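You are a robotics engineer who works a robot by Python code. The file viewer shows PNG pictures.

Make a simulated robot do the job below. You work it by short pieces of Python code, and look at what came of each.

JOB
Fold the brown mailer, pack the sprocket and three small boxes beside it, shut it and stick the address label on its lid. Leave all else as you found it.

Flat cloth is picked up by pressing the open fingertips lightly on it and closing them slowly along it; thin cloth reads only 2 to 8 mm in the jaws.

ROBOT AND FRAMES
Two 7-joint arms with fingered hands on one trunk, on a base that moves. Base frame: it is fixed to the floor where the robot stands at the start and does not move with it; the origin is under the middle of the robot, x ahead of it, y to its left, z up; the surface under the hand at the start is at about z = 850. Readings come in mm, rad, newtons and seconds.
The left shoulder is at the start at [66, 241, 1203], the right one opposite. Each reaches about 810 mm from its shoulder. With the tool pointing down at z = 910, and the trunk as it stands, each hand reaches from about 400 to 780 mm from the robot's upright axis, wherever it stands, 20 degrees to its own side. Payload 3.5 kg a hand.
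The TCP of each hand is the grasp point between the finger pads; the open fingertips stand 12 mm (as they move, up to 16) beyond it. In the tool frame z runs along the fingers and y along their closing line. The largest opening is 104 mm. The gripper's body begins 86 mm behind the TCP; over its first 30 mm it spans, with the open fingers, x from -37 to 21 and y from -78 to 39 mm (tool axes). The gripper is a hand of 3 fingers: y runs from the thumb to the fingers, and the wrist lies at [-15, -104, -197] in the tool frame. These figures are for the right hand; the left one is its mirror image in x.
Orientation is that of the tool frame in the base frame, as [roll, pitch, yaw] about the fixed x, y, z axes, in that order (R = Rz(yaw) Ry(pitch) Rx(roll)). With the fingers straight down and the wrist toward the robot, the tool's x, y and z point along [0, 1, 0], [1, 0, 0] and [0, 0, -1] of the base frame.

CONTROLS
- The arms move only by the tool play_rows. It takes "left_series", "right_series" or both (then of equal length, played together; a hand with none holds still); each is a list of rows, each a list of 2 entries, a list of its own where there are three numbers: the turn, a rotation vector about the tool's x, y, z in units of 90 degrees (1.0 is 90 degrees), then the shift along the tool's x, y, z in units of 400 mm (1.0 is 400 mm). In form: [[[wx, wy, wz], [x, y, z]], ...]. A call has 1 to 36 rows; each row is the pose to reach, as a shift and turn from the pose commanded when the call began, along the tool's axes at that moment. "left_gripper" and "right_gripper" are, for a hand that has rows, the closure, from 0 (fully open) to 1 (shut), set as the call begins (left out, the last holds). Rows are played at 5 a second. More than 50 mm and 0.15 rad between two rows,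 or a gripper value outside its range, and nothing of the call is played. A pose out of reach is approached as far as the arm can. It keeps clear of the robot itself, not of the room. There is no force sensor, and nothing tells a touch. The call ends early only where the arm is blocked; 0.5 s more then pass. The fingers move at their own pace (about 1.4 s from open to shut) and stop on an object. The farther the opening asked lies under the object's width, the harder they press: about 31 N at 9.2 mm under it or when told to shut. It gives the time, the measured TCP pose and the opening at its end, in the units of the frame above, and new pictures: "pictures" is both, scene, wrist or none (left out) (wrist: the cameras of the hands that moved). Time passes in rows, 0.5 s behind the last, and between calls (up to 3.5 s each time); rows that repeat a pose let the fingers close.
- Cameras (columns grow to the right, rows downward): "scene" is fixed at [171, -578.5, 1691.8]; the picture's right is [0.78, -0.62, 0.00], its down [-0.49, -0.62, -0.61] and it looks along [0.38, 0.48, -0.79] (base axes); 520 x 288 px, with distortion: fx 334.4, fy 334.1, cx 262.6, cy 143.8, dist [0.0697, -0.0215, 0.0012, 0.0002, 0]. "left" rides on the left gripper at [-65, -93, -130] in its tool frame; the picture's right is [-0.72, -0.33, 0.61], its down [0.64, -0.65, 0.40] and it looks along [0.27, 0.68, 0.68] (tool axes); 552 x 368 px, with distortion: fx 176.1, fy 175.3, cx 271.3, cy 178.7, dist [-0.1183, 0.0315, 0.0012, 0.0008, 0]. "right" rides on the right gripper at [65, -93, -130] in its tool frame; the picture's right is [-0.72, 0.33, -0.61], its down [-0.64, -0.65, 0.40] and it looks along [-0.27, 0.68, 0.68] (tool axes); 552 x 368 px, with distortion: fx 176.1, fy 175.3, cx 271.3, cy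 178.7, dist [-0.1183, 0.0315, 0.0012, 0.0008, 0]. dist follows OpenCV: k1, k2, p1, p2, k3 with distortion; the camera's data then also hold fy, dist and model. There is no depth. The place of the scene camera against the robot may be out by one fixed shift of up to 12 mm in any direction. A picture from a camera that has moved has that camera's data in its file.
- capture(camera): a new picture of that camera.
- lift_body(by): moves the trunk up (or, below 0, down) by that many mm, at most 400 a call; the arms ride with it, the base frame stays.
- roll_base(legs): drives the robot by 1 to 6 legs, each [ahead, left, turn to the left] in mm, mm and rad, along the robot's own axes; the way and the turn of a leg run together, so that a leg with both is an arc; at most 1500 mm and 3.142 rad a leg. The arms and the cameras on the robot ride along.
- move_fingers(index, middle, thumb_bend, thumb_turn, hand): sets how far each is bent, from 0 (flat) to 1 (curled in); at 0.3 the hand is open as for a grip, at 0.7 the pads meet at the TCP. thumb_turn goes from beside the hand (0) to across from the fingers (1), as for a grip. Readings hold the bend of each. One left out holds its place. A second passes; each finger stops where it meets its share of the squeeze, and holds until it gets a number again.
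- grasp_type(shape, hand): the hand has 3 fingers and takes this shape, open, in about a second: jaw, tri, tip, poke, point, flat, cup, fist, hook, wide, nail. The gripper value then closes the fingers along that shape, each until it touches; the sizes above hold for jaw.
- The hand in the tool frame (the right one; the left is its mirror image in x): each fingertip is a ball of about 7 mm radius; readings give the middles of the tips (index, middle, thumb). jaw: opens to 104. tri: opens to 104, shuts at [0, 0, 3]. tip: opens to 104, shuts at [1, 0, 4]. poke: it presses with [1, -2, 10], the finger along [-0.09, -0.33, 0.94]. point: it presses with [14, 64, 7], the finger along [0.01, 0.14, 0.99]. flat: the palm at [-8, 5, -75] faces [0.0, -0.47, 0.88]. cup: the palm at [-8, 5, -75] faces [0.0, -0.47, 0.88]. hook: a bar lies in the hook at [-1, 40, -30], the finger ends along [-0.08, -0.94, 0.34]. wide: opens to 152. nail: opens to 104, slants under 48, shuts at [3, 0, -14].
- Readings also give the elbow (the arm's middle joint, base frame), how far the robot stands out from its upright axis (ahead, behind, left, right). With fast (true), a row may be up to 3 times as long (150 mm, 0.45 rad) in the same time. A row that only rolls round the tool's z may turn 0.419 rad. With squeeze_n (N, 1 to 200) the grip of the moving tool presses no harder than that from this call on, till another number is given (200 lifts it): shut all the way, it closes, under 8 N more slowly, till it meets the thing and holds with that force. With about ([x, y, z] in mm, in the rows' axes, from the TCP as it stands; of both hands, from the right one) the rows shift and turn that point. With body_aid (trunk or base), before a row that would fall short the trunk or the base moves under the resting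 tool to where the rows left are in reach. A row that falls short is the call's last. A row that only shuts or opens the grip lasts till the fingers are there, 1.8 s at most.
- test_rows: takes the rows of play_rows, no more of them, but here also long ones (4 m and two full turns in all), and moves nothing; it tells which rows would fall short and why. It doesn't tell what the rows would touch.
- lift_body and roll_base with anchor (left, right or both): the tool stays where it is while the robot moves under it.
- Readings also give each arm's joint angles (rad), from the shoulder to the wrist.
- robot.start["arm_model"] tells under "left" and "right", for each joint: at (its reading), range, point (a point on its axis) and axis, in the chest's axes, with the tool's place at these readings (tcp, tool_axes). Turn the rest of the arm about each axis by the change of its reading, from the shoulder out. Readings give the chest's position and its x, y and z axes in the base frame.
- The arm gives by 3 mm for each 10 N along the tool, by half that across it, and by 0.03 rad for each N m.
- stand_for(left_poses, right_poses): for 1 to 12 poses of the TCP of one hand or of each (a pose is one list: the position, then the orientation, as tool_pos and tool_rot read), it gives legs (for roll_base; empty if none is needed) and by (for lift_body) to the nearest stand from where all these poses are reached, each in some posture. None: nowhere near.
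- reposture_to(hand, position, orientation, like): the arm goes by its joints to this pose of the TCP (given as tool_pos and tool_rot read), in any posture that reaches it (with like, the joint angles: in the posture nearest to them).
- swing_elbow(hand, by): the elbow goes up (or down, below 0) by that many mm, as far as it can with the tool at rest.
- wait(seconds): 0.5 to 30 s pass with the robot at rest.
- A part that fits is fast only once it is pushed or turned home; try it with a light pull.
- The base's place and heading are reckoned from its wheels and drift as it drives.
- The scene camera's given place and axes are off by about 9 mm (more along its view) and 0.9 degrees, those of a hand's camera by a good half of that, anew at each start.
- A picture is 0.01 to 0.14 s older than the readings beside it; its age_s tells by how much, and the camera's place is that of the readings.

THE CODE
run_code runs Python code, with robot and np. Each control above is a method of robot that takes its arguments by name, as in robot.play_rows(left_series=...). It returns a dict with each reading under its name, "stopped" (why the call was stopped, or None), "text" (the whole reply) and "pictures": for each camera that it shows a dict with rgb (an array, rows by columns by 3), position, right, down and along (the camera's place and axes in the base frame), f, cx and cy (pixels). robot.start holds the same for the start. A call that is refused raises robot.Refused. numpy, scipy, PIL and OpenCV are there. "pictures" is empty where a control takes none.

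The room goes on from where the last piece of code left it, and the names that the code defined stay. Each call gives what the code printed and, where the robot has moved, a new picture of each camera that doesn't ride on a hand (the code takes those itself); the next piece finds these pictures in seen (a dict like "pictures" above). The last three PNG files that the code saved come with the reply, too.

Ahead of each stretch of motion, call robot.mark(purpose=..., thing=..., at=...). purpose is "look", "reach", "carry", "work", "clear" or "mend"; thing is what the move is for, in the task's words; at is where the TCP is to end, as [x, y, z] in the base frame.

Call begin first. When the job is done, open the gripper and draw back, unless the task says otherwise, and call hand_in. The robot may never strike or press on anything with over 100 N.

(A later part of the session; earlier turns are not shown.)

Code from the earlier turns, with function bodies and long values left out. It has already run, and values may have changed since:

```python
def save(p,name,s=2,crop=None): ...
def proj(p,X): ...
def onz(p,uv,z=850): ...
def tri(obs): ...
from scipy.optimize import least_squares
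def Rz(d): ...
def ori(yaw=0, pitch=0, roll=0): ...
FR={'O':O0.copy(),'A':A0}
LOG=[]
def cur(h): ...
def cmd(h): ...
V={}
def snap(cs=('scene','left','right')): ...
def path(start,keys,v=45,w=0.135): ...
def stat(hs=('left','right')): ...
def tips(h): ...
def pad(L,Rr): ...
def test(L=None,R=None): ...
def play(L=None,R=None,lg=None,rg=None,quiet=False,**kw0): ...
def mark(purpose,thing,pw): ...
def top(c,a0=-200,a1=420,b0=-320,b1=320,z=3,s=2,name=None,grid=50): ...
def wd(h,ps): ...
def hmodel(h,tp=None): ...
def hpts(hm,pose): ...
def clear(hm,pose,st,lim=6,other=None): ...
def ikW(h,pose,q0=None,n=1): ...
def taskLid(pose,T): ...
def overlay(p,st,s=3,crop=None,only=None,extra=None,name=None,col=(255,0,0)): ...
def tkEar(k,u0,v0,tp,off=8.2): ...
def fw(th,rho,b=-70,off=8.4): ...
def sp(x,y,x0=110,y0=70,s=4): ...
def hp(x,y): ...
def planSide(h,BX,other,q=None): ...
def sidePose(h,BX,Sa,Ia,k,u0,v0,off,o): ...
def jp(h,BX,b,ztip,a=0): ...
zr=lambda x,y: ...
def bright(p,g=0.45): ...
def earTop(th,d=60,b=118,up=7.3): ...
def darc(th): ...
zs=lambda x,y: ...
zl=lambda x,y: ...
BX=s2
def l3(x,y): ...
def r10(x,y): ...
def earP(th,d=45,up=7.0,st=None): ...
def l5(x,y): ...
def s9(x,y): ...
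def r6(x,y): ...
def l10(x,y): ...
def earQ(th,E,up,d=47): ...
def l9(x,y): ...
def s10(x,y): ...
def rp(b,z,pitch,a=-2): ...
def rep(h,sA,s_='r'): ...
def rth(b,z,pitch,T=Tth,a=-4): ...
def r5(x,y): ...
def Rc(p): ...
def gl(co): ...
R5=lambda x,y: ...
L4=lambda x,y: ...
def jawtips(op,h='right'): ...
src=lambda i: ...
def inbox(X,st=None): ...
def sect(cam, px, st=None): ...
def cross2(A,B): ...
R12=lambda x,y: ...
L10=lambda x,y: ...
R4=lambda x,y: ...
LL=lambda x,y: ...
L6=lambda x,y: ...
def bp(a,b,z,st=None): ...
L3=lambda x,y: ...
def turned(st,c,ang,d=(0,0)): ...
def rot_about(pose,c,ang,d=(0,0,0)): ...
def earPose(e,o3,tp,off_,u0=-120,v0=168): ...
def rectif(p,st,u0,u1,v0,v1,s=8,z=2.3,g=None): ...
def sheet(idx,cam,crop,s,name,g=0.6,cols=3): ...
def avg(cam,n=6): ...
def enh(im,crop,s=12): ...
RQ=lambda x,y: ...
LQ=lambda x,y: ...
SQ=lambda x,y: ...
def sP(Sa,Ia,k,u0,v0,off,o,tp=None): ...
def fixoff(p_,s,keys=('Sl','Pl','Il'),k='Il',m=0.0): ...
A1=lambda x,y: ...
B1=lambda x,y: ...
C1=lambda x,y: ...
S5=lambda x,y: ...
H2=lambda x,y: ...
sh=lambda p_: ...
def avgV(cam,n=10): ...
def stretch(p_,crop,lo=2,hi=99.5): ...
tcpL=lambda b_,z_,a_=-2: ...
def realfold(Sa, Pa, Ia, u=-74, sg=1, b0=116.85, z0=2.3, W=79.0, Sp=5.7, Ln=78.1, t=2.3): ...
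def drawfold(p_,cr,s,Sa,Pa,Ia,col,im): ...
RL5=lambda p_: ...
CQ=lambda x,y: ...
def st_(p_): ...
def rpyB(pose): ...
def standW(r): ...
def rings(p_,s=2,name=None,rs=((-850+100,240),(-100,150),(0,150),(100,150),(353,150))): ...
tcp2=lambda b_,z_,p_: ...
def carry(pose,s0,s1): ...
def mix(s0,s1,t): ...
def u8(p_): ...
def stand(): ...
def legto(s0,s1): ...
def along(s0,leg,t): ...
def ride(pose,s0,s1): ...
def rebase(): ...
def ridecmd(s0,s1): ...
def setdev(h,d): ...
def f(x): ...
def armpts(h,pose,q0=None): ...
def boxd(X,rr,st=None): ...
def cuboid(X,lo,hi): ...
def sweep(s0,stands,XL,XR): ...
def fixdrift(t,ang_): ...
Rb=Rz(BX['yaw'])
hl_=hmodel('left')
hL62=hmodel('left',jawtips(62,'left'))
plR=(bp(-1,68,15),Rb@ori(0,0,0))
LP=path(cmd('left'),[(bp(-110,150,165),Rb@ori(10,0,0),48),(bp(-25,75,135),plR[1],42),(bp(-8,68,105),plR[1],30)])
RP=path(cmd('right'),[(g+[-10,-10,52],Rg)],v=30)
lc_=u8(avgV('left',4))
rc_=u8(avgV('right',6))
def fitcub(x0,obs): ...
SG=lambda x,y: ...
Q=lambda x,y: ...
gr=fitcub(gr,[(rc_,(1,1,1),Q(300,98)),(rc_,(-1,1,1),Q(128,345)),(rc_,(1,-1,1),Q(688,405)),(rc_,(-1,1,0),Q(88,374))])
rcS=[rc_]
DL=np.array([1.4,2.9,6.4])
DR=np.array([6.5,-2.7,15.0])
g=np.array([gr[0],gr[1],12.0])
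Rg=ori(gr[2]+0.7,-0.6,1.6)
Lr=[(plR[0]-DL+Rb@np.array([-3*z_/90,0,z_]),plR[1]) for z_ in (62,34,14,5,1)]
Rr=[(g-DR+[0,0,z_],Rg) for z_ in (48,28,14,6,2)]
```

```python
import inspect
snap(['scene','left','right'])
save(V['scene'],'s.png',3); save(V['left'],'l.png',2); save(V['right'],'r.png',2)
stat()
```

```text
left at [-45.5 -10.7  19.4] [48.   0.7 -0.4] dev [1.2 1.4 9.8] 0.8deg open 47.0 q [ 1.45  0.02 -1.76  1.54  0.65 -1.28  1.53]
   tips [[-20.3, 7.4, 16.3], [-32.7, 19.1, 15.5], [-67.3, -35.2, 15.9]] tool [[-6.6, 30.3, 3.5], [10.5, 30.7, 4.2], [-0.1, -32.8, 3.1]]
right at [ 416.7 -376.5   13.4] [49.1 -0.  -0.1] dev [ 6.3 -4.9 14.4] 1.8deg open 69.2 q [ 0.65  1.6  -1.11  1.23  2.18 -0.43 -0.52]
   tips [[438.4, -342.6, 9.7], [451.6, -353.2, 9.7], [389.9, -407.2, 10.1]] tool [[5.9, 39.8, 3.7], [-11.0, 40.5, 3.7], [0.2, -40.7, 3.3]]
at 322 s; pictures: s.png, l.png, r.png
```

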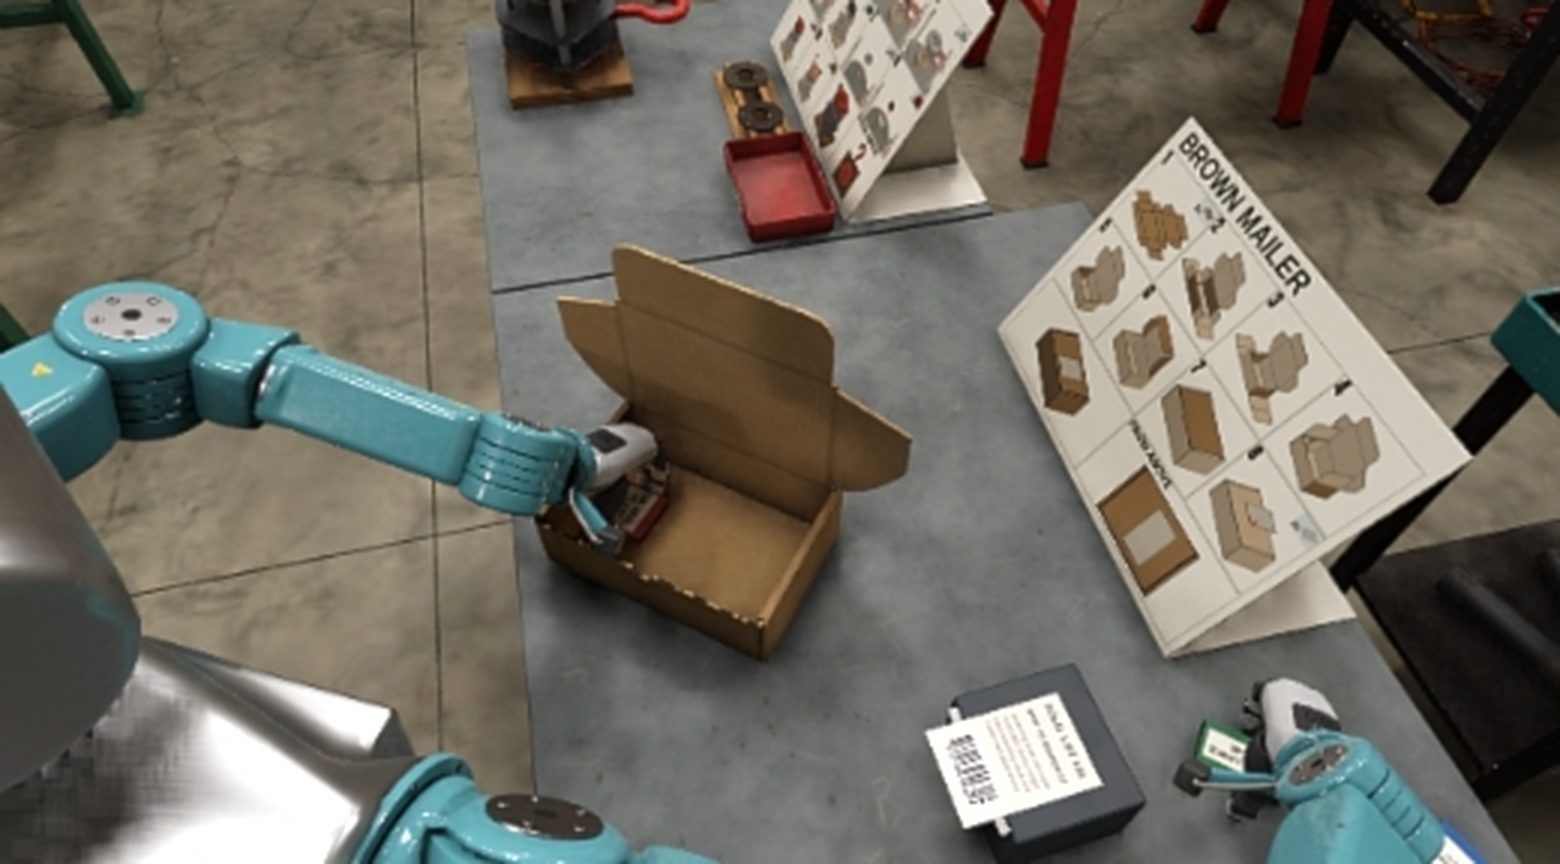

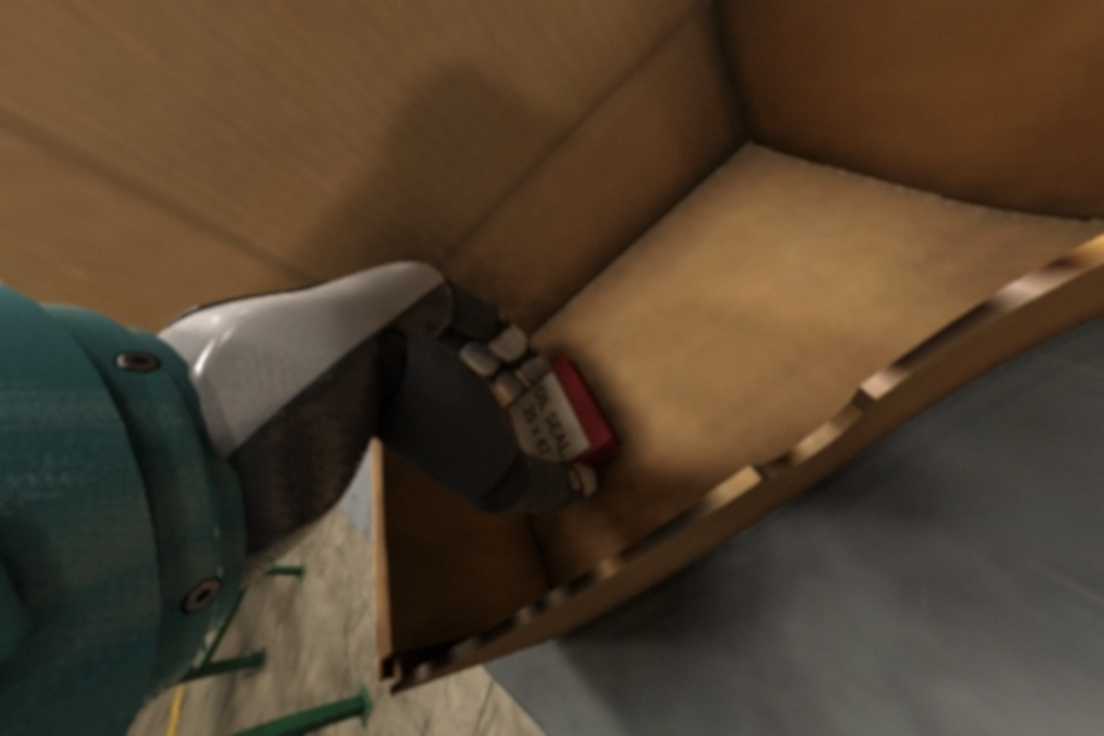

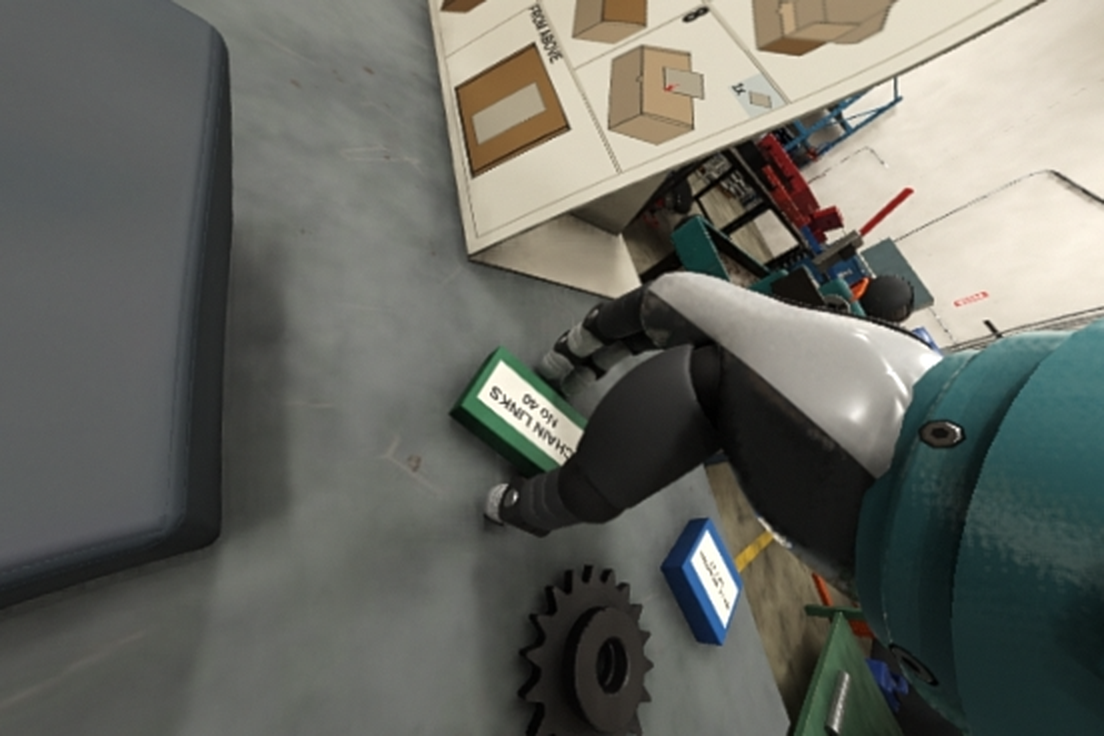

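```python
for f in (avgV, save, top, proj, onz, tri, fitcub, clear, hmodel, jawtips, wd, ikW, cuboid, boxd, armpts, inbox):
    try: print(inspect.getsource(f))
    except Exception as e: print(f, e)
print(type(rcS), len(rcS), rcS[0].keys())
pr=avgV('right',4)
save(u8(pr) if callable(u8) else pr,'r.png',8,crop=(240,240,390,368))
```

```text
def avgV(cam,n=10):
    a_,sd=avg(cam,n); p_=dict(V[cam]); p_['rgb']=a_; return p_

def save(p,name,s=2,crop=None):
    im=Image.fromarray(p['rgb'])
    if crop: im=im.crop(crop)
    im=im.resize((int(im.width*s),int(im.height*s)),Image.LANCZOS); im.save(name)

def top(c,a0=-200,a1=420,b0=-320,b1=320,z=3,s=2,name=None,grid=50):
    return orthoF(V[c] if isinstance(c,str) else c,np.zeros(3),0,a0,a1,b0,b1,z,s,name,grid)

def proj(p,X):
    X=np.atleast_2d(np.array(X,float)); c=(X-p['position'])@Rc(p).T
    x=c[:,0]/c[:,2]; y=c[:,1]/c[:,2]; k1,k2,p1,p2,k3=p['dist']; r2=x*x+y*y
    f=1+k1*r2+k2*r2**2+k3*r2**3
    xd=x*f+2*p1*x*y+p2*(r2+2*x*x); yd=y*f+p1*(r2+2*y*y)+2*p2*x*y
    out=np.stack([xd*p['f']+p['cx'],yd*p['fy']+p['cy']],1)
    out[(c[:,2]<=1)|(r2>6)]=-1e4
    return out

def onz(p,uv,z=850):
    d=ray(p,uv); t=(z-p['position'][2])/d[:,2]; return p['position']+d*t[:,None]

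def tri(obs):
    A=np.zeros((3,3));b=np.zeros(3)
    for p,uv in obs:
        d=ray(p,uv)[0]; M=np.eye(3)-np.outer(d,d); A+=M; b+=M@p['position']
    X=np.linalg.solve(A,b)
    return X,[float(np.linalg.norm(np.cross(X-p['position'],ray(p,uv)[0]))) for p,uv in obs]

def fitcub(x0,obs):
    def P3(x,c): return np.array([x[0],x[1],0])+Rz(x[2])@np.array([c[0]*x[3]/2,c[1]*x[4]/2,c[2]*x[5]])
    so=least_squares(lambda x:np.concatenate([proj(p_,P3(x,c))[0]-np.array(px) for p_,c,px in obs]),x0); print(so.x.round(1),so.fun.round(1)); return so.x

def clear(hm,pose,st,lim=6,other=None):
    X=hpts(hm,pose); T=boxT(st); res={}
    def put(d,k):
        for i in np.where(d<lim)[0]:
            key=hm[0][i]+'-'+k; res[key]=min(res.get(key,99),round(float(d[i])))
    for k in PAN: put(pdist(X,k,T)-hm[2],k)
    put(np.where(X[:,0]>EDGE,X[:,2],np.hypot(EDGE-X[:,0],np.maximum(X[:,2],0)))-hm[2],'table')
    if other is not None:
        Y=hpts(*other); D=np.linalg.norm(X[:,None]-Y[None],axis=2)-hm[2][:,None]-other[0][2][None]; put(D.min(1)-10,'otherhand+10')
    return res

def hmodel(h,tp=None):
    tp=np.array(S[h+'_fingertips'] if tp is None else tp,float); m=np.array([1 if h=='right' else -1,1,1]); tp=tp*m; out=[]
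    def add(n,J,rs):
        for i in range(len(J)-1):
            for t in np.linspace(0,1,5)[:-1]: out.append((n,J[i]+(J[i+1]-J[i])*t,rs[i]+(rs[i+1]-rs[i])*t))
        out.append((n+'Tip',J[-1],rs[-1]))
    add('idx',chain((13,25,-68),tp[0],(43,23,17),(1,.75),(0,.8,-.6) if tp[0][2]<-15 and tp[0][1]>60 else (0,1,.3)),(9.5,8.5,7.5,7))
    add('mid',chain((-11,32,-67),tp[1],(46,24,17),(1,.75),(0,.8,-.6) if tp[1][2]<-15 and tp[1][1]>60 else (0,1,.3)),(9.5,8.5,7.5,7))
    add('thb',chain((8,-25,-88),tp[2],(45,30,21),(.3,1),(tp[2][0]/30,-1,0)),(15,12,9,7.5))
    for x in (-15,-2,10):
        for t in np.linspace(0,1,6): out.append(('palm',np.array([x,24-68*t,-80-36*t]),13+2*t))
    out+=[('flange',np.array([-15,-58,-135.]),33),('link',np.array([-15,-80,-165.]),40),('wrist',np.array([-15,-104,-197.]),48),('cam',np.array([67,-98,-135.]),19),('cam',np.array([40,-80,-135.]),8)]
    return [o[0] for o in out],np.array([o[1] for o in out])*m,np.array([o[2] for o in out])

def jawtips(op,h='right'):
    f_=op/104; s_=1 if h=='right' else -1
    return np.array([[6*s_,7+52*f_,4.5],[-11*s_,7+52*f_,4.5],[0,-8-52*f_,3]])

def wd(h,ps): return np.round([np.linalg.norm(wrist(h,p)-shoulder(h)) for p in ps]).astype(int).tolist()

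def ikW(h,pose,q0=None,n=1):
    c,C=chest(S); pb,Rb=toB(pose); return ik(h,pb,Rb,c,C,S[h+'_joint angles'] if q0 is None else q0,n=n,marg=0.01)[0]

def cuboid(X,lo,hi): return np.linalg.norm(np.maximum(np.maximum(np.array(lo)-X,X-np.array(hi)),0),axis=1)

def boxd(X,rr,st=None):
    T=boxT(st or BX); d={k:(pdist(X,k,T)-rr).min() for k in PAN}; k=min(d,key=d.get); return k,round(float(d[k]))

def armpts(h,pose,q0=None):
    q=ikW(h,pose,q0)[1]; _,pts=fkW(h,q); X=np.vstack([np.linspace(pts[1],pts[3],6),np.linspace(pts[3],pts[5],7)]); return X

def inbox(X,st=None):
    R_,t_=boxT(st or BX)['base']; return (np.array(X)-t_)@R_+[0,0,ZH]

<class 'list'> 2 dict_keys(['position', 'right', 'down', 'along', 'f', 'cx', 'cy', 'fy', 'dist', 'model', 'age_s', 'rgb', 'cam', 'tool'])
at 322 s; pictures: r.png
```

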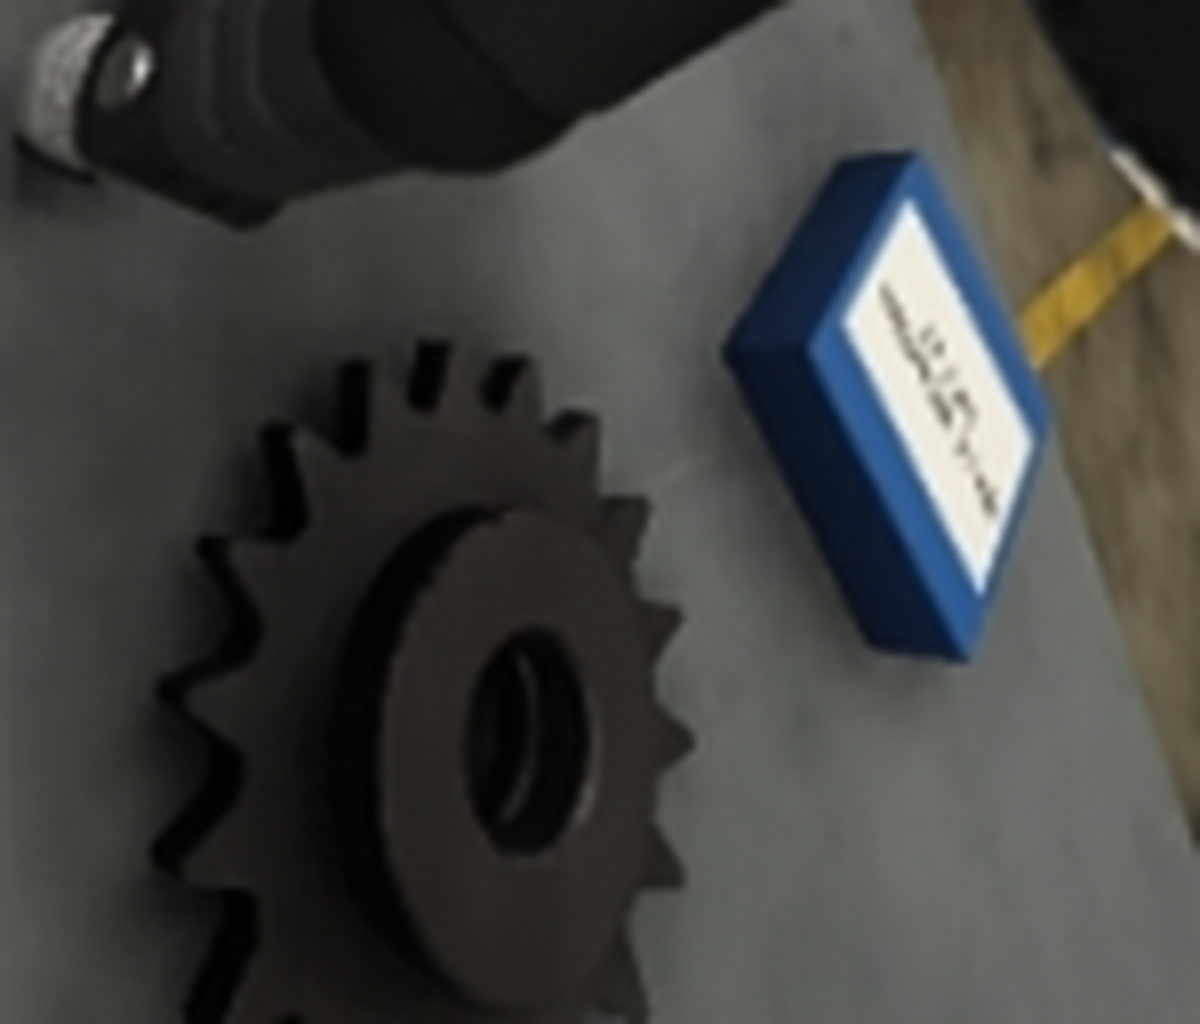

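```python
rcS.append(pr)
for i in (0,1):
    p_=rcS[i]; uv=proj(p_,[405,-480,10])[0]; print(i,p_['position'].round(1),uv)
    x0=int(uv[0]-60); y0=int(uv[1]-55); y0=min(y0,368-110)
    print((x0,y0))
    q_=dict(p_); q_['rgb']=np.clip(255*(np.asarray(p_['rgb'],float)/255)**0.6,0,255).astype(np.uint8)
    save(q_,f'sp{i}.png',9,crop=(x0,y0,x0+120,y0+110))
print(pr['position'])
```

```text
0 [ 292.8 -408.6  207.6] [245.97142752 310.40688229]
(185, 255)
1 [ 306.  -405.1  143.5] [283.42149809 337.39024624]
(223, 258)
[ 305.95674509 -405.05241187  143.49148182]
at 322 s; pictures: sp0.png, sp1.png
```

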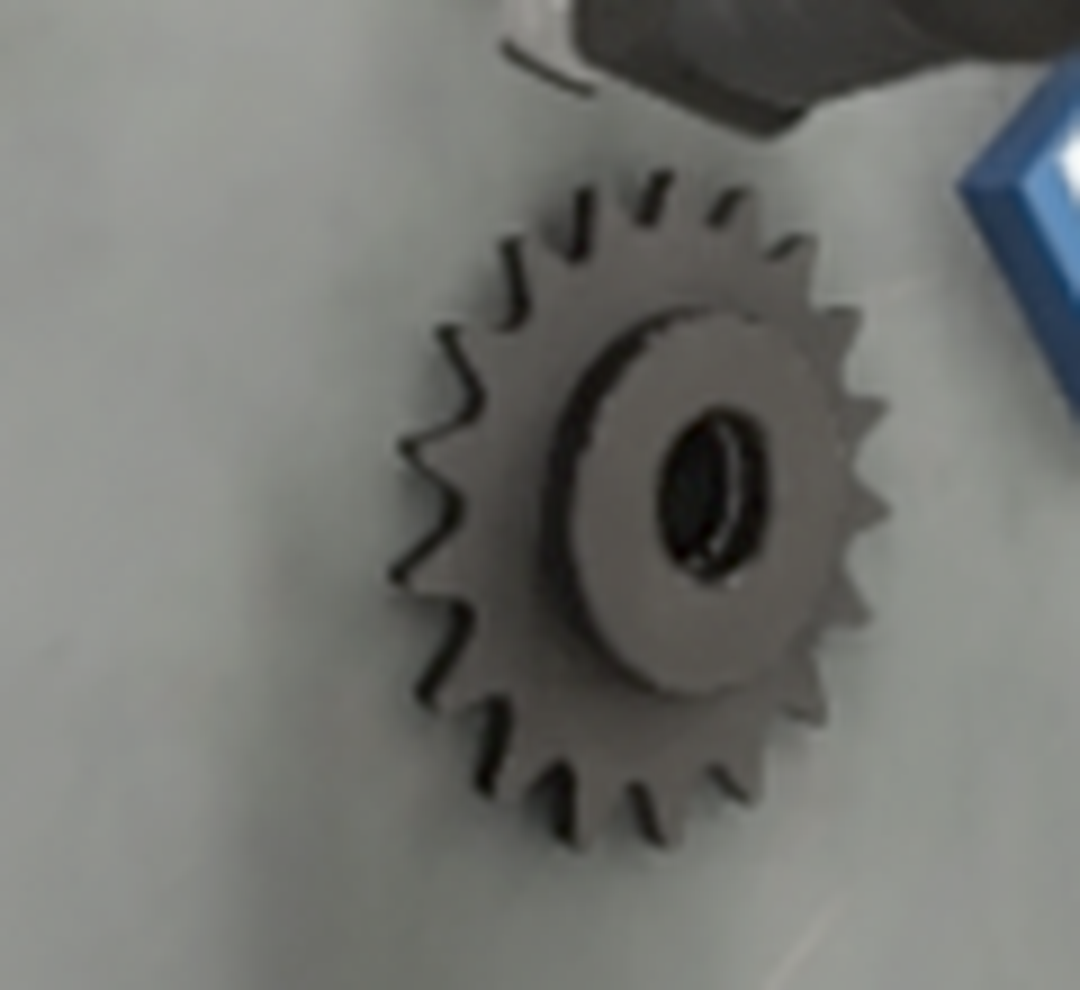

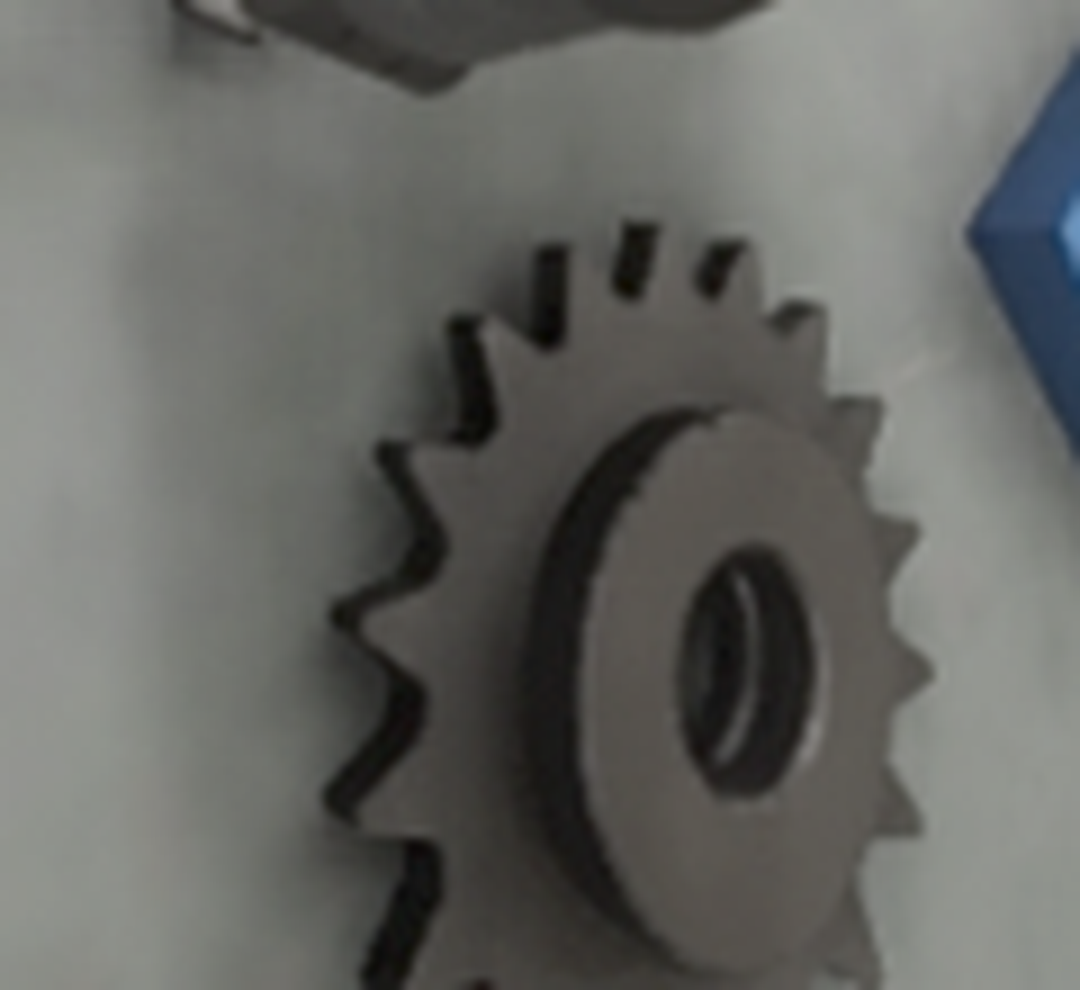

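```python
f0=lambda x,y:(185+x/9-.5,255+y/9-.5); f1=lambda x,y:(223+x/9-.5,258+y/9-.5)
for n,a_,b_ in [('hole',(714,495),(748,672)),('t1',(890,512),(937,675)),('t2',(888,402),(920,525)),('t3',(862,312),(885,402)),('t0',(872,618),(922,832)),('tl',(418,455),(362,630)),('tl2',(408,585),(358,822)),('tlb',(398,445),(330,612)),('tl2b',(388,577),(322,797)),('hubL',(571,520),(581,690)),('hubLb',(542,510),(525,690))]:
    X,e=tri([(rcS[0],f0(*a_)),(rcS[1],f1(*b_))]); print(n,X.round(1),np.round(e,1))
# blue corners in view1 from previous crop
g=lambda x,y:(240+x/8-.5,240+y/8-.5)
for n,uv,z in [('bot near',g(722,350),0),('bot L',g(840,157),0),('bot R',g(870,650),0),('top near',g(808,347),13.6),('top L',g(918,150),13.6),('top far',g(1053,420),13.6),('top R',g(968,660),13.6)]:
    print(n,onz(pr,uv,z).round(1))
X,e=tri([(rcS[0],f0(955,187)),(rcS[1],f1(965,235))]); print('blue bottom corner',X,e)
```

```text
hole [ 429.5 -488.4    9.8] [0.8 0.8]
t1 [ 463.7 -506.1    3.4] [0.8 0.8]
t2 [ 469.8 -492.9    1.7] [0.7 0.7]
t3 [ 468.2 -478.6    2.6] [0.9 0.9]
t0 [ 457.6 -518.7    1. ] [0.5 0.5]
tl [ 395.2 -471.3   -2.8] [0.7 0.7]
tl2 [ 390.5 -484.7   -2.1] [0.7 0.7]
tlb [ 395.  -470.5   -7.5] [0.7 0.7]
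tl2b [ 392.  -485.6  -10.4] [0.8 0.8]
hubL [ 410.3 -482.7    6.8] [1.9 1.9]
hubLb [ 410.4 -483.5   -1.3] [1.1 1.1]
bot near [[ 496.4 -467.4    0. ]]
bot L [[ 544.7 -451.     0. ]]
bot R [[ 511.5 -516.1    0. ]]
top near [[ 498.3 -467.8   13.6]]
top L [[ 547.  -451.9   13.6]]
top far [[ 563.1 -501.8   13.6]]
top R [[ 514.9 -517.2   13.6]]
blue bottom corner [ 498.87806804 -469.53767204   -2.40213192] [0.8714540926146421, 0.8714540926146828]
at 322 s; pictures: none, as the robot has not moved
```

```python
T0=[(890,512),(888,402),(862,312),(818,237),(752,188),(680,170),(600,188),(527,242),(463,332),(418,455),(408,585),(438,708),(502,797),(588,850),(675,848),(757,803),(828,722),(872,618)]
T1={0:(937,675),1:(920,525),2:(885,402),3:(825,305),4:(750,242),5:(665,222),6:(575,246),7:(485,320),8:(410,450),9:(362,630),10:(358,822),17:(922,832)}
def spm(x,k,z): 
    th=x[3]+k*np.pi/9; return np.array([x[0]+x[2]*np.cos(th),x[1]+x[2]*np.sin(th),z])
for zb in (0,4,8):
  for views in ((0,),(1,)):
    def res(x):
        r=[]
        if 0 in views:
            for k,uv in enumerate(T0): r+=list(proj(rcS[0],spm(x,k,zb+x[4]))[0]-f0(*uv))
            r+=list(proj(rcS[0],spm(x,9,zb))[0]-f0(398,445))+list(proj(rcS[0],spm(x,10,zb))[0]-f0(388,577))+list(proj(rcS[0],[x[0],x[1],zb+x[5]])[0]-f0(714,495))
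        if 1 in views:
            for k,uv in T1.items(): r+=list(proj(rcS[1],spm(x,k,zb+x[4]))[0]-f1(*uv))
            r+=list(proj(rcS[1],spm(x,9,zb))[0]-f1(330,612))+list(proj(rcS[1],spm(x,10,zb))[0]-f1(322,797))+list(proj(rcS[1],[x[0],x[1],zb+x[5]])[0]-f1(748,672))
        return np.array(r)
    so=least_squares(res,[425,-487,38,-0.45,4,12]); print(zb,views,so.x.round(2),np.sqrt((so.fun**2).mean()).round(2))
# find an earlier scene picture with the sprocket visible
print(len(LOG))
for i in (0,len(LOG)-12,len(LOG)-8):
    v=LOG[i][3]['scene']; print(i,proj(v,[[425,-487,5],[530,-485,10]]).round(1))
```

```text
0 (0,) [ 426.24 -487.18   39.88   -0.47    5.78   13.78] 0.22
0 (1,) [ 426.42 -485.32   39.99   -0.48    5.37   13.89] 0.25
4 (0,) [ 423.67 -485.67   39.11   -0.47    5.66   13.52] 0.22
4 (1,) [ 423.06 -483.08   38.88   -0.48    5.22   13.5 ] 0.25
8 (0,) [ 421.1  -484.15   38.34   -0.47    5.55   13.25] 0.22
8 (1,) [ 419.7  -480.84   37.76   -0.48    5.07   13.12] 0.25
137
Traceback (most recent call last):
  File "code264", line 20, in <module>
    v=LOG[i][3]['scene']; print(i,proj(v,[[425,-487,5],[530,-485,10]]).round(1))
      ~~~~~~^^^
IndexError: tuple index out of range
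at 322 s; pictures: none, as the robot has not moved
```

```python
SPK=np.array([426.3,-486.0,0]); 
print(clear(hmodel('left'),cur('left'),BX,lim=12))
pc,Rc_l=cmd('left'); pr_,Rr_=cmd('right')
mark('carry','small box (red)',cur('left')[0]-[0,0,3])
play(L=[(pc-[0,0,2.5],Rc_l)],R=[(pr_-[0,0,1.2],Rr_)])
```

```text
{'idx-base': 10, 'idxTip-base': 7, 'mid-base': 8, 'midTip-base': 6, 'thb-base': 10, 'thbTip-base': 6, 'idxTip-table': 9, 'mid-table': 11, 'midTip-table': 9, 'thbTip-table': 8}
left at [-46.1 -10.9  15.7] [48.   0.7 -0.4] dev [0.6 1.3 8.6] 0.8deg open 47.0 q [ 1.44  0.02 -1.76  1.54  0.64 -1.28  1.54]
   tips [[-20.8, 7.2, 12.6], [-33.3, 19.0, 11.8], [-67.9, -35.3, 12.2]] tool [[-6.6, 30.3, 3.5], [10.5, 30.7, 4.2], [-0.1, -32.8, 3.1]]
right at [ 417.7 -376.5   12.7] [49.1 -0.   0.1] dev [ 7.3 -4.9 14.9] 1.7deg open 69.2 q [ 0.65  1.6  -1.11  1.22  2.18 -0.43 -0.53]
   tips [[439.4, -342.6, 9.0], [452.6, -353.1, 9.0], [390.9, -407.1, 9.4]] tool [[5.9, 39.8, 3.7], [-11.0, 40.5, 3.7], [0.2, -40.7, 3.3]]
at 322 s; pictures: scene
```

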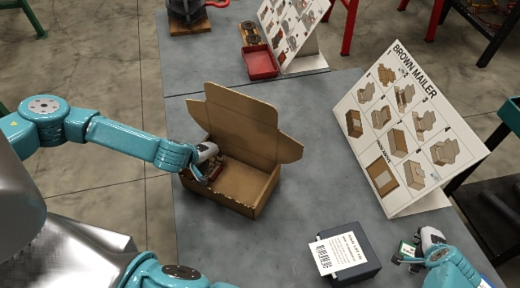

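```python
mark('reach','small box (green)',cur('right')[0])
play(L=[cmd('left')]*3,R=[cmd('right')]*3,lg=0.40,rg=0.75,squeeze_n=14)
snap(); save(V['left'],'l.png',4,crop=(170,110,400,300)); save(V['right'],'r.png',4,crop=(170,110,400,300))
```

```text
left at [-46.  -10.8  16. ] [48.   0.8 -0.4] dev [0.6 1.4 8.9] 0.9deg open 61.8 q [ 1.44  0.02 -1.76  1.54  0.64 -1.28  1.53]
   tips [[-16.6, 13.5, 13.1], [-27.6, 24.9, 12.1], [-72.8, -40.4, 11.9]] tool [[-5.6, 37.7, 3.5], [10.2, 38.8, 4.4], [0.1, -40.0, 3.6]]
right at [ 417.7 -376.7   12.3] [49.1 -0.  -0.1] dev [ 7.2 -5.  14.5] 1.8deg open 35.8 q [ 0.65  1.6  -1.11  1.22  2.18 -0.43 -0.53]
   tips [[428.2, -355.6, 7.7], [441.2, -367.1, 7.9], [399.3, -398.2, 9.6]] tool [[5.9, 22.8, 4.6], [-11.5, 22.6, 4.4], [-0.2, -28.3, 2.7]]
at 324 s; pictures: scene, l.png, r.png
```

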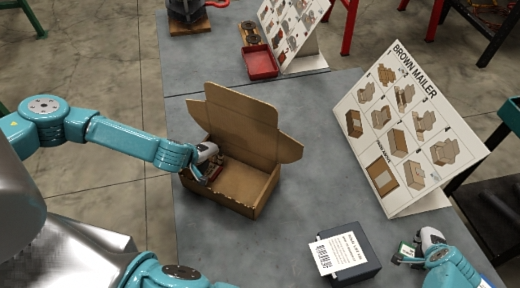

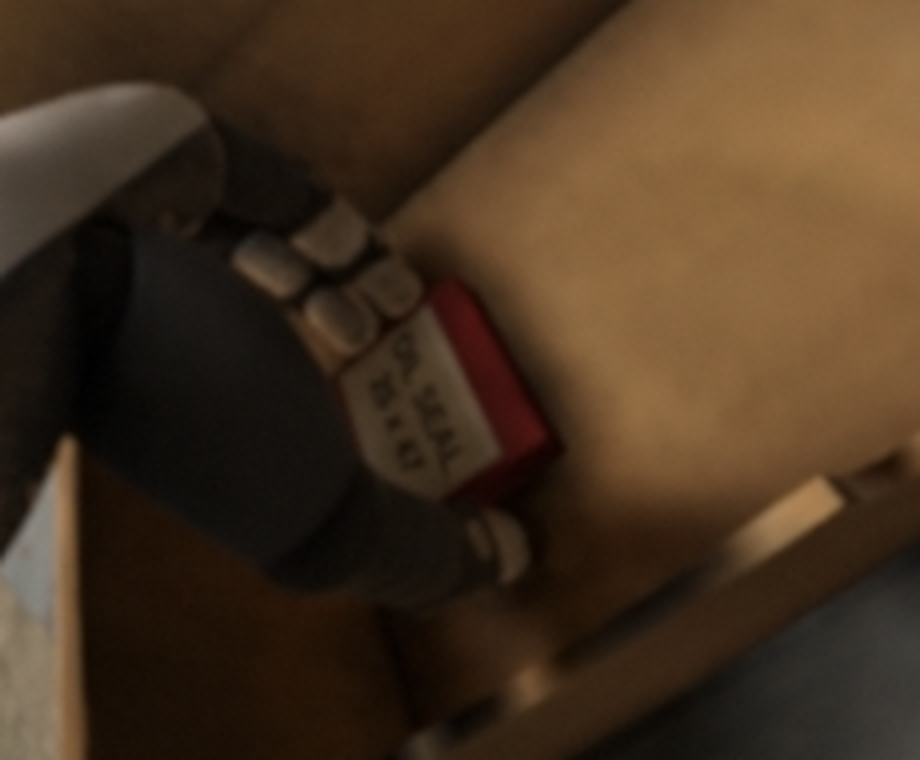

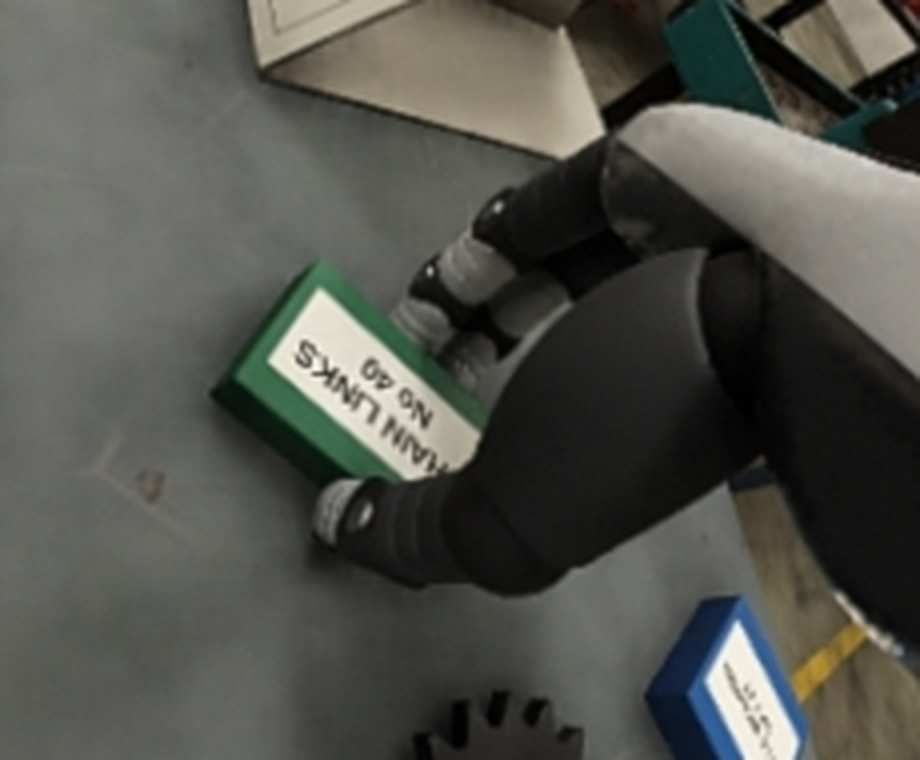

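```python
g=lambda x,y:(170+x/4-.5,110+y/4-.5)
for uv in (g(452,280),g(553,440)): print('red top corner',inbox(onz(V['left'],uv,14.5)).round(1))
pT,RT=cur('right')
for uv in (g(322,260),g(234,378)): print('green top corner in tool',((onz(V['right'],uv,13)[0]-pT)@RT).round(1))
print(BX); print(Rb.round(3), DR)
RG=Rb@ori(90,0,0)
tg=(bp(-33,1,15.5),RG)
print(wd('right',[tg,(bp(-33,1,130),RG)]), ikW('right',tg)[1].round(2), ikW('right',(bp(-33,1,130),RG))[1].round(2))
hg=hmodel('right',jawtips(50))
for z in (130,90,50,15.5): print(z,clear(hg,(bp(-33,1,z),RG),BX,lim=15), boxd(armpts('right',(bp(-33,1,z),RG)),45))
```

```text
red top corner [[22.4 46.4 14.5]]
red top corner [[-30.4  44.2  14.5]]
green top corner in tool [36.8 20.6 -0.7]
green top corner in tool [ 38.9 -20.8  -0.7]
{'a': 6, 'b': -54, 'yaw': 48, 'z': 0, 'tilt': 0, 'roll': 0, 'B': 91.0, 'L': 0.2, 'Dr': 0, 'EBr': 89.7, 'F': 86.1, 'EFr': 86.8, 'Sr': 89.1, 'Pr': 88, 'Ir': 92, 'EBl': 90, 'EFl': 90, 'Dl': -0.2, 'Sl': 90, 'Pl': 90, 'Il': 90}
[[ 0.669 -0.743  0.   ]
 [ 0.743  0.669  0.   ]
 [ 0.     0.     1.   ]] [ 6.5 -2.7 15. ]
[396, 371] [ 0.82  0.79 -0.88  1.85  1.36 -1.16 -0.61] [ 0.94  0.74 -0.66  1.96  1.44 -1.47 -0.44]
130 {} ('T', 49)
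90 {} ('T', 43)
50 {} ('T', 43)
15.5 {'idx-base': 5, 'idxTip-base': 2, 'mid-base': 4, 'midTip-base': 2, 'thb-base': 7, 'thbTip-base': 3, 'idx-table': 7, 'idxTip-table': 4, 'mid-table': 6, 'midTip-table': 4, 'thb-table': 9, 'thbTip-table': 5} ('L', 44)
at 324 s; pictures: none, as the robot has not moved
```

```python
pl,Rl=cmd('left'); pr_,Rr_=cmd('right')
dl=cur('left')[0]-pl; dr=cur('right')[0]-pr_
print(dl,dr)
Lp=path((pl,Rl),[(pl+[0,0,30],Rl,18),(pl+[0,0,110],Rl,35),(bp(-45,215,150)-dl,Rl,42)])
Rp=path((pr_,Rr_),[(pr_+[0,0,25],Rr_,13),(pr_+[-12,4,75],Rr_,30),(np.array([330,-335,125.])-dr,Rb@ori(18),45),(bp(-25,-170,130)-dr,Rb@ori(78),46),(bp(-32,-30,125)-dr,RG,42),(bp(-32,1,105)-dr,RG,25)])
print(len(Lp),len(Rp))
hg=hmodel('right'); hl=hmodel('left'); Lq,Rq=pad(Lp,Rp)
for i,(l_,r_) in enumerate(zip(Lq,Rq)):
    r2=(r_[0]+dr,r_[1]); l2=(l_[0]+dl,l_[1])
    c1=clear(hg,r2,BX,lim=20,other=(hl,l2)); c2=clear(hl,l2,BX,lim=5)
    dd=(cuboid(hpts(hg,r2),(160,-395,0),(325,-254,68))-hg[2]).min()
    print(i,r2[0].round(),wd('right',[r2]),round(dd),{k:v for k,v in c1.items() if 'table' not in k},c2)
test(L=Lp,R=Rp)
```

```text
[0.61608453 1.39425621 8.9       ] [ 7.2288904  -4.99742453 14.5       ]
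9 21
0 [ 418. -377.   25.] [511] 55 {} {}
1 [ 418. -377.   37.] [508] 56 {} {}
2 [ 412. -375.   62.] [496] 53 {} {}
3 [ 406. -373.   87.] [486] 56 {} {}
4 [ 380. -360.  100.] [467] 42 {} {}
5 [ 355. -348.  112.] [447] 37 {} {}
6 [ 330. -335.  125.] [429] 46 {} {}
7 [ 303. -316.  126.] [417] 46 {} {}
8 [ 276. -298.  126.] [405] 47 {} {}
9 [ 250. -279.  127.] [395] 47 {} {}
10 [ 223. -261.  128.] [386] 49 {} {}
11 [ 196. -242.  128.] [378] 50 {} {}
12 [ 169. -223.  129.] [373] 51 {} {}
13 [ 142. -205.  129.] [369] 56 {} {}
14 [ 116. -186.  130.] [368] 72 {} {}
15 [  88. -164.  129.] [363] 97 {} {}
16 [  61. -142.  128.] [361] 124 {} {}
17 [  34. -120.  126.] [363] 153 {} {}
18 [  7. -98. 125.] [368] 184 {} {}
19 [ -5. -87. 115.] [371] 195 {} {}
20 [-16. -77. 105.] [374] 208 {} {}
21 rows: every row is in reach
left fingertips at the last pose, as now bent (base frame): [[338.0, 71.0, 995.0], [331.0, 87.0, 995.0], [264.0, 45.0, 995.0]]
right fingertips at the last pose, as now bent (base frame): [[386.0, -109.0, 935.0], [402.0, -102.0, 935.0], [412.0, -155.0, 938.0]]
at 324 s; pictures: scene
```

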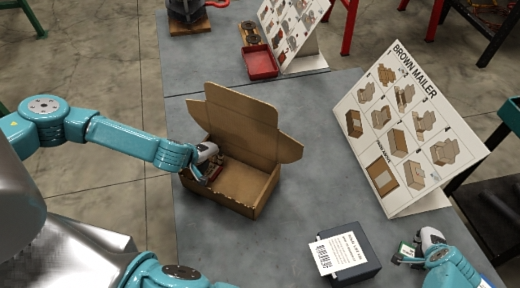

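```python
mark('carry','small box (green)',bp(-32,1,15.5))
play(L=Lp,R=Rp)
snap(); save(V['scene'],'s.png',5,crop=(130,60,400,260)); save(V['right'],'r.png',2); overlay(V['left'],BX,2,name='l.png')
print(inbox(cur('right')[0]))
```

```text
left at [-186.7   56.6  147.3] [48.   0.7 -0.2] dev [-2.2  1.6  6.2] 0.7deg open 61.9 q [ 1.67  0.57 -1.58  2.11  0.9  -1.42  1.39]
   tips [[-157.2, 80.9, 144.3], [-168.2, 92.3, 143.3], [-213.5, 27.0, 143.2]] tool [[-5.6, 37.7, 3.5], [10.2, 38.8, 4.4], [0.1, -40.0, 3.6]]
right at [-17.2 -73.9  90.9] [137.8  -1.4  -0.5] dev [ 6.2 -1.8  0.4] 1.5deg open 35.8 q [ 1.02  0.83 -0.92  1.94  1.46 -1.25 -0.46]
   tips [[-37.9, -63.0, 85.7], [-26.0, -50.2, 86.0], [4.0, -92.8, 88.9]] tool [[5.9, 22.8, 4.6], [-11.5, 22.6, 4.4], [-0.2, -28.3, 2.7]]
[-30.2738951    3.89674066  90.9       ]
at 329 s; pictures: scene, s.png, r.png, l.png
```

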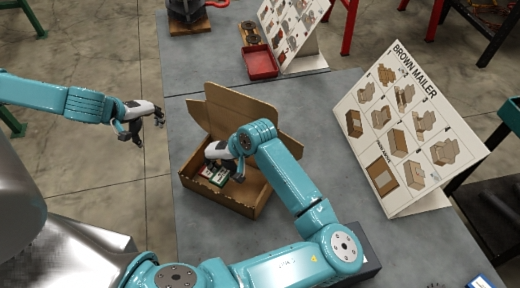

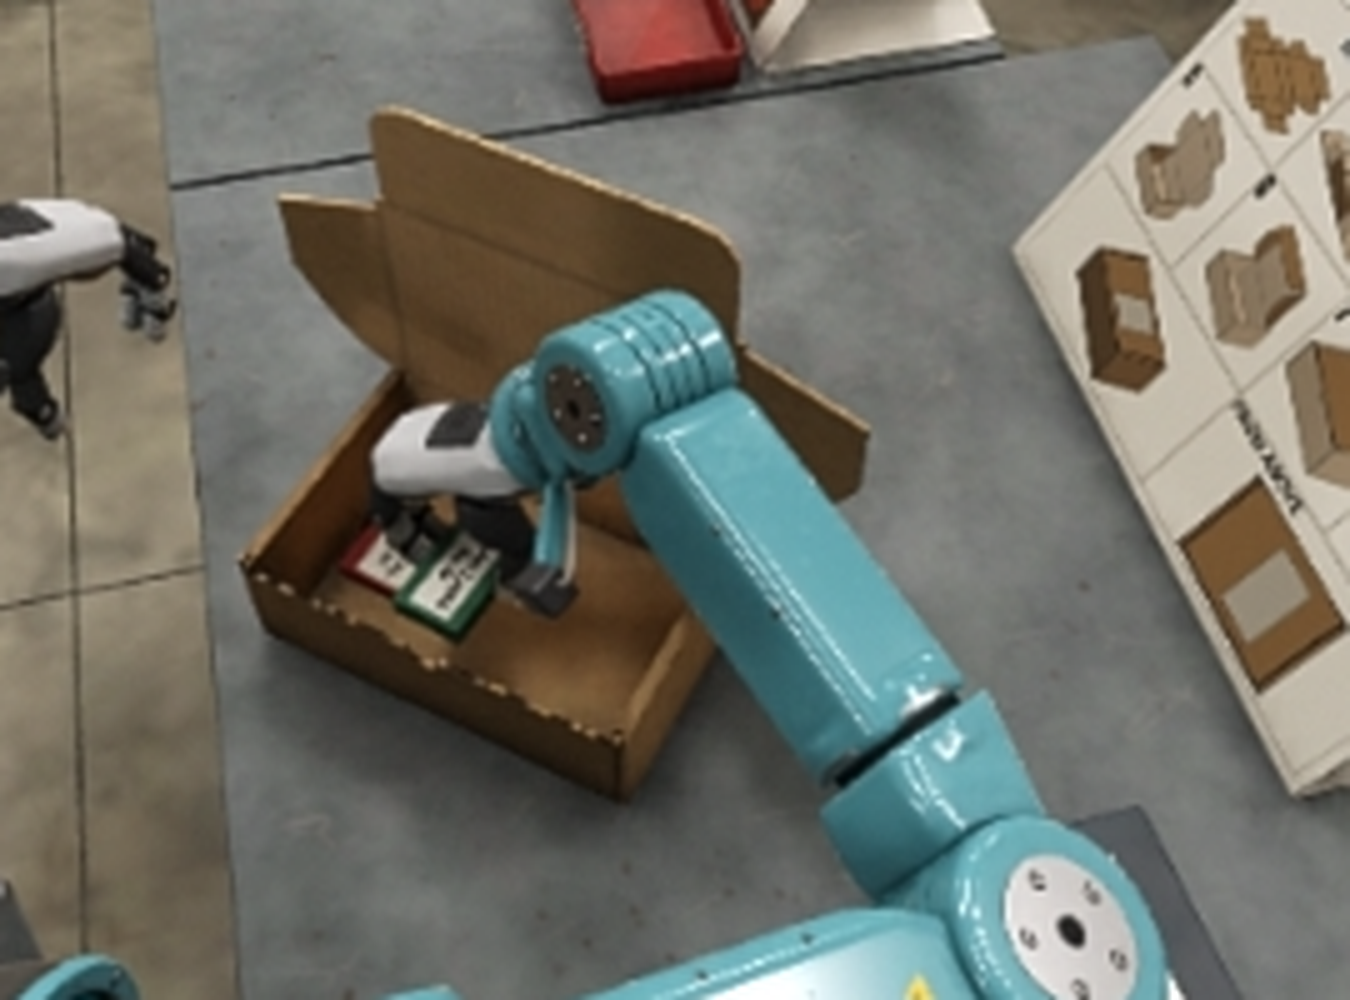

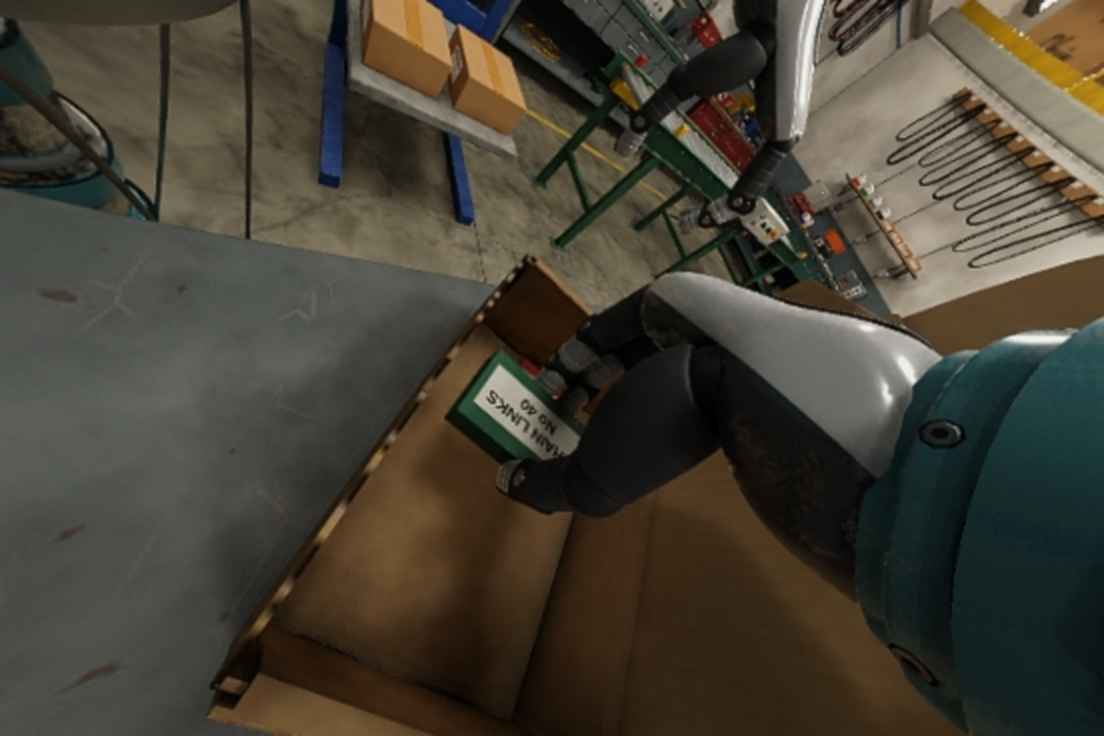

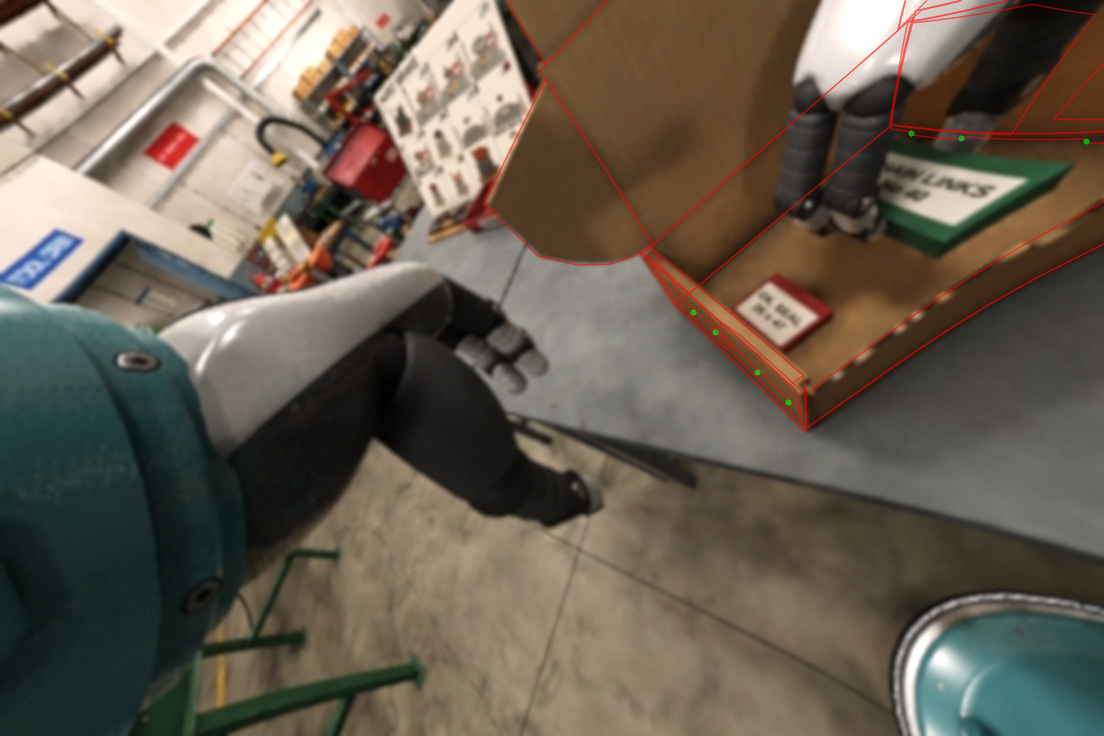

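```python
def aim(h,pW,R=None):
    """commanded pose that should give the measured pose (pW,R), with the present deviation"""
    pm,Rm=cur(h); pc,Rcm=cmd(h)
    Rt=Rcm if R is None else R@Rm.T@Rcm
    return (np.array(pW,float)-(pm-pc),Rt)
k1=aim('right',bp(-31,0,50),RG); k2=aim('right',bp(-31,0,24),RG); k3=aim('right',bp(-31,0,17),RG)
play(R=path(cmd('right'),[k1+(25,),k2+(14,),k3+(5,)]))
print(inbox(cur('right')[0]))
```

```text
right at [-12.4 -77.   16.6] [137.8  -0.4   0.1] dev [ 8.6 -1.7  0. ] 1.9deg open 35.8 q [ 0.88  0.83 -0.96  1.84  1.4  -1.11 -0.6 ]
   tips [[-33.2, -66.1, 11.9], [-21.3, -53.3, 12.0], [8.7, -95.9, 14.1]] tool [[5.9, 22.8, 4.6], [-11.5, 22.6, 4.4], [-0.2, -28.3, 2.7]]
[-29.37072454  -1.74544712  16.6       ]
at 331 s; pictures: scene
```

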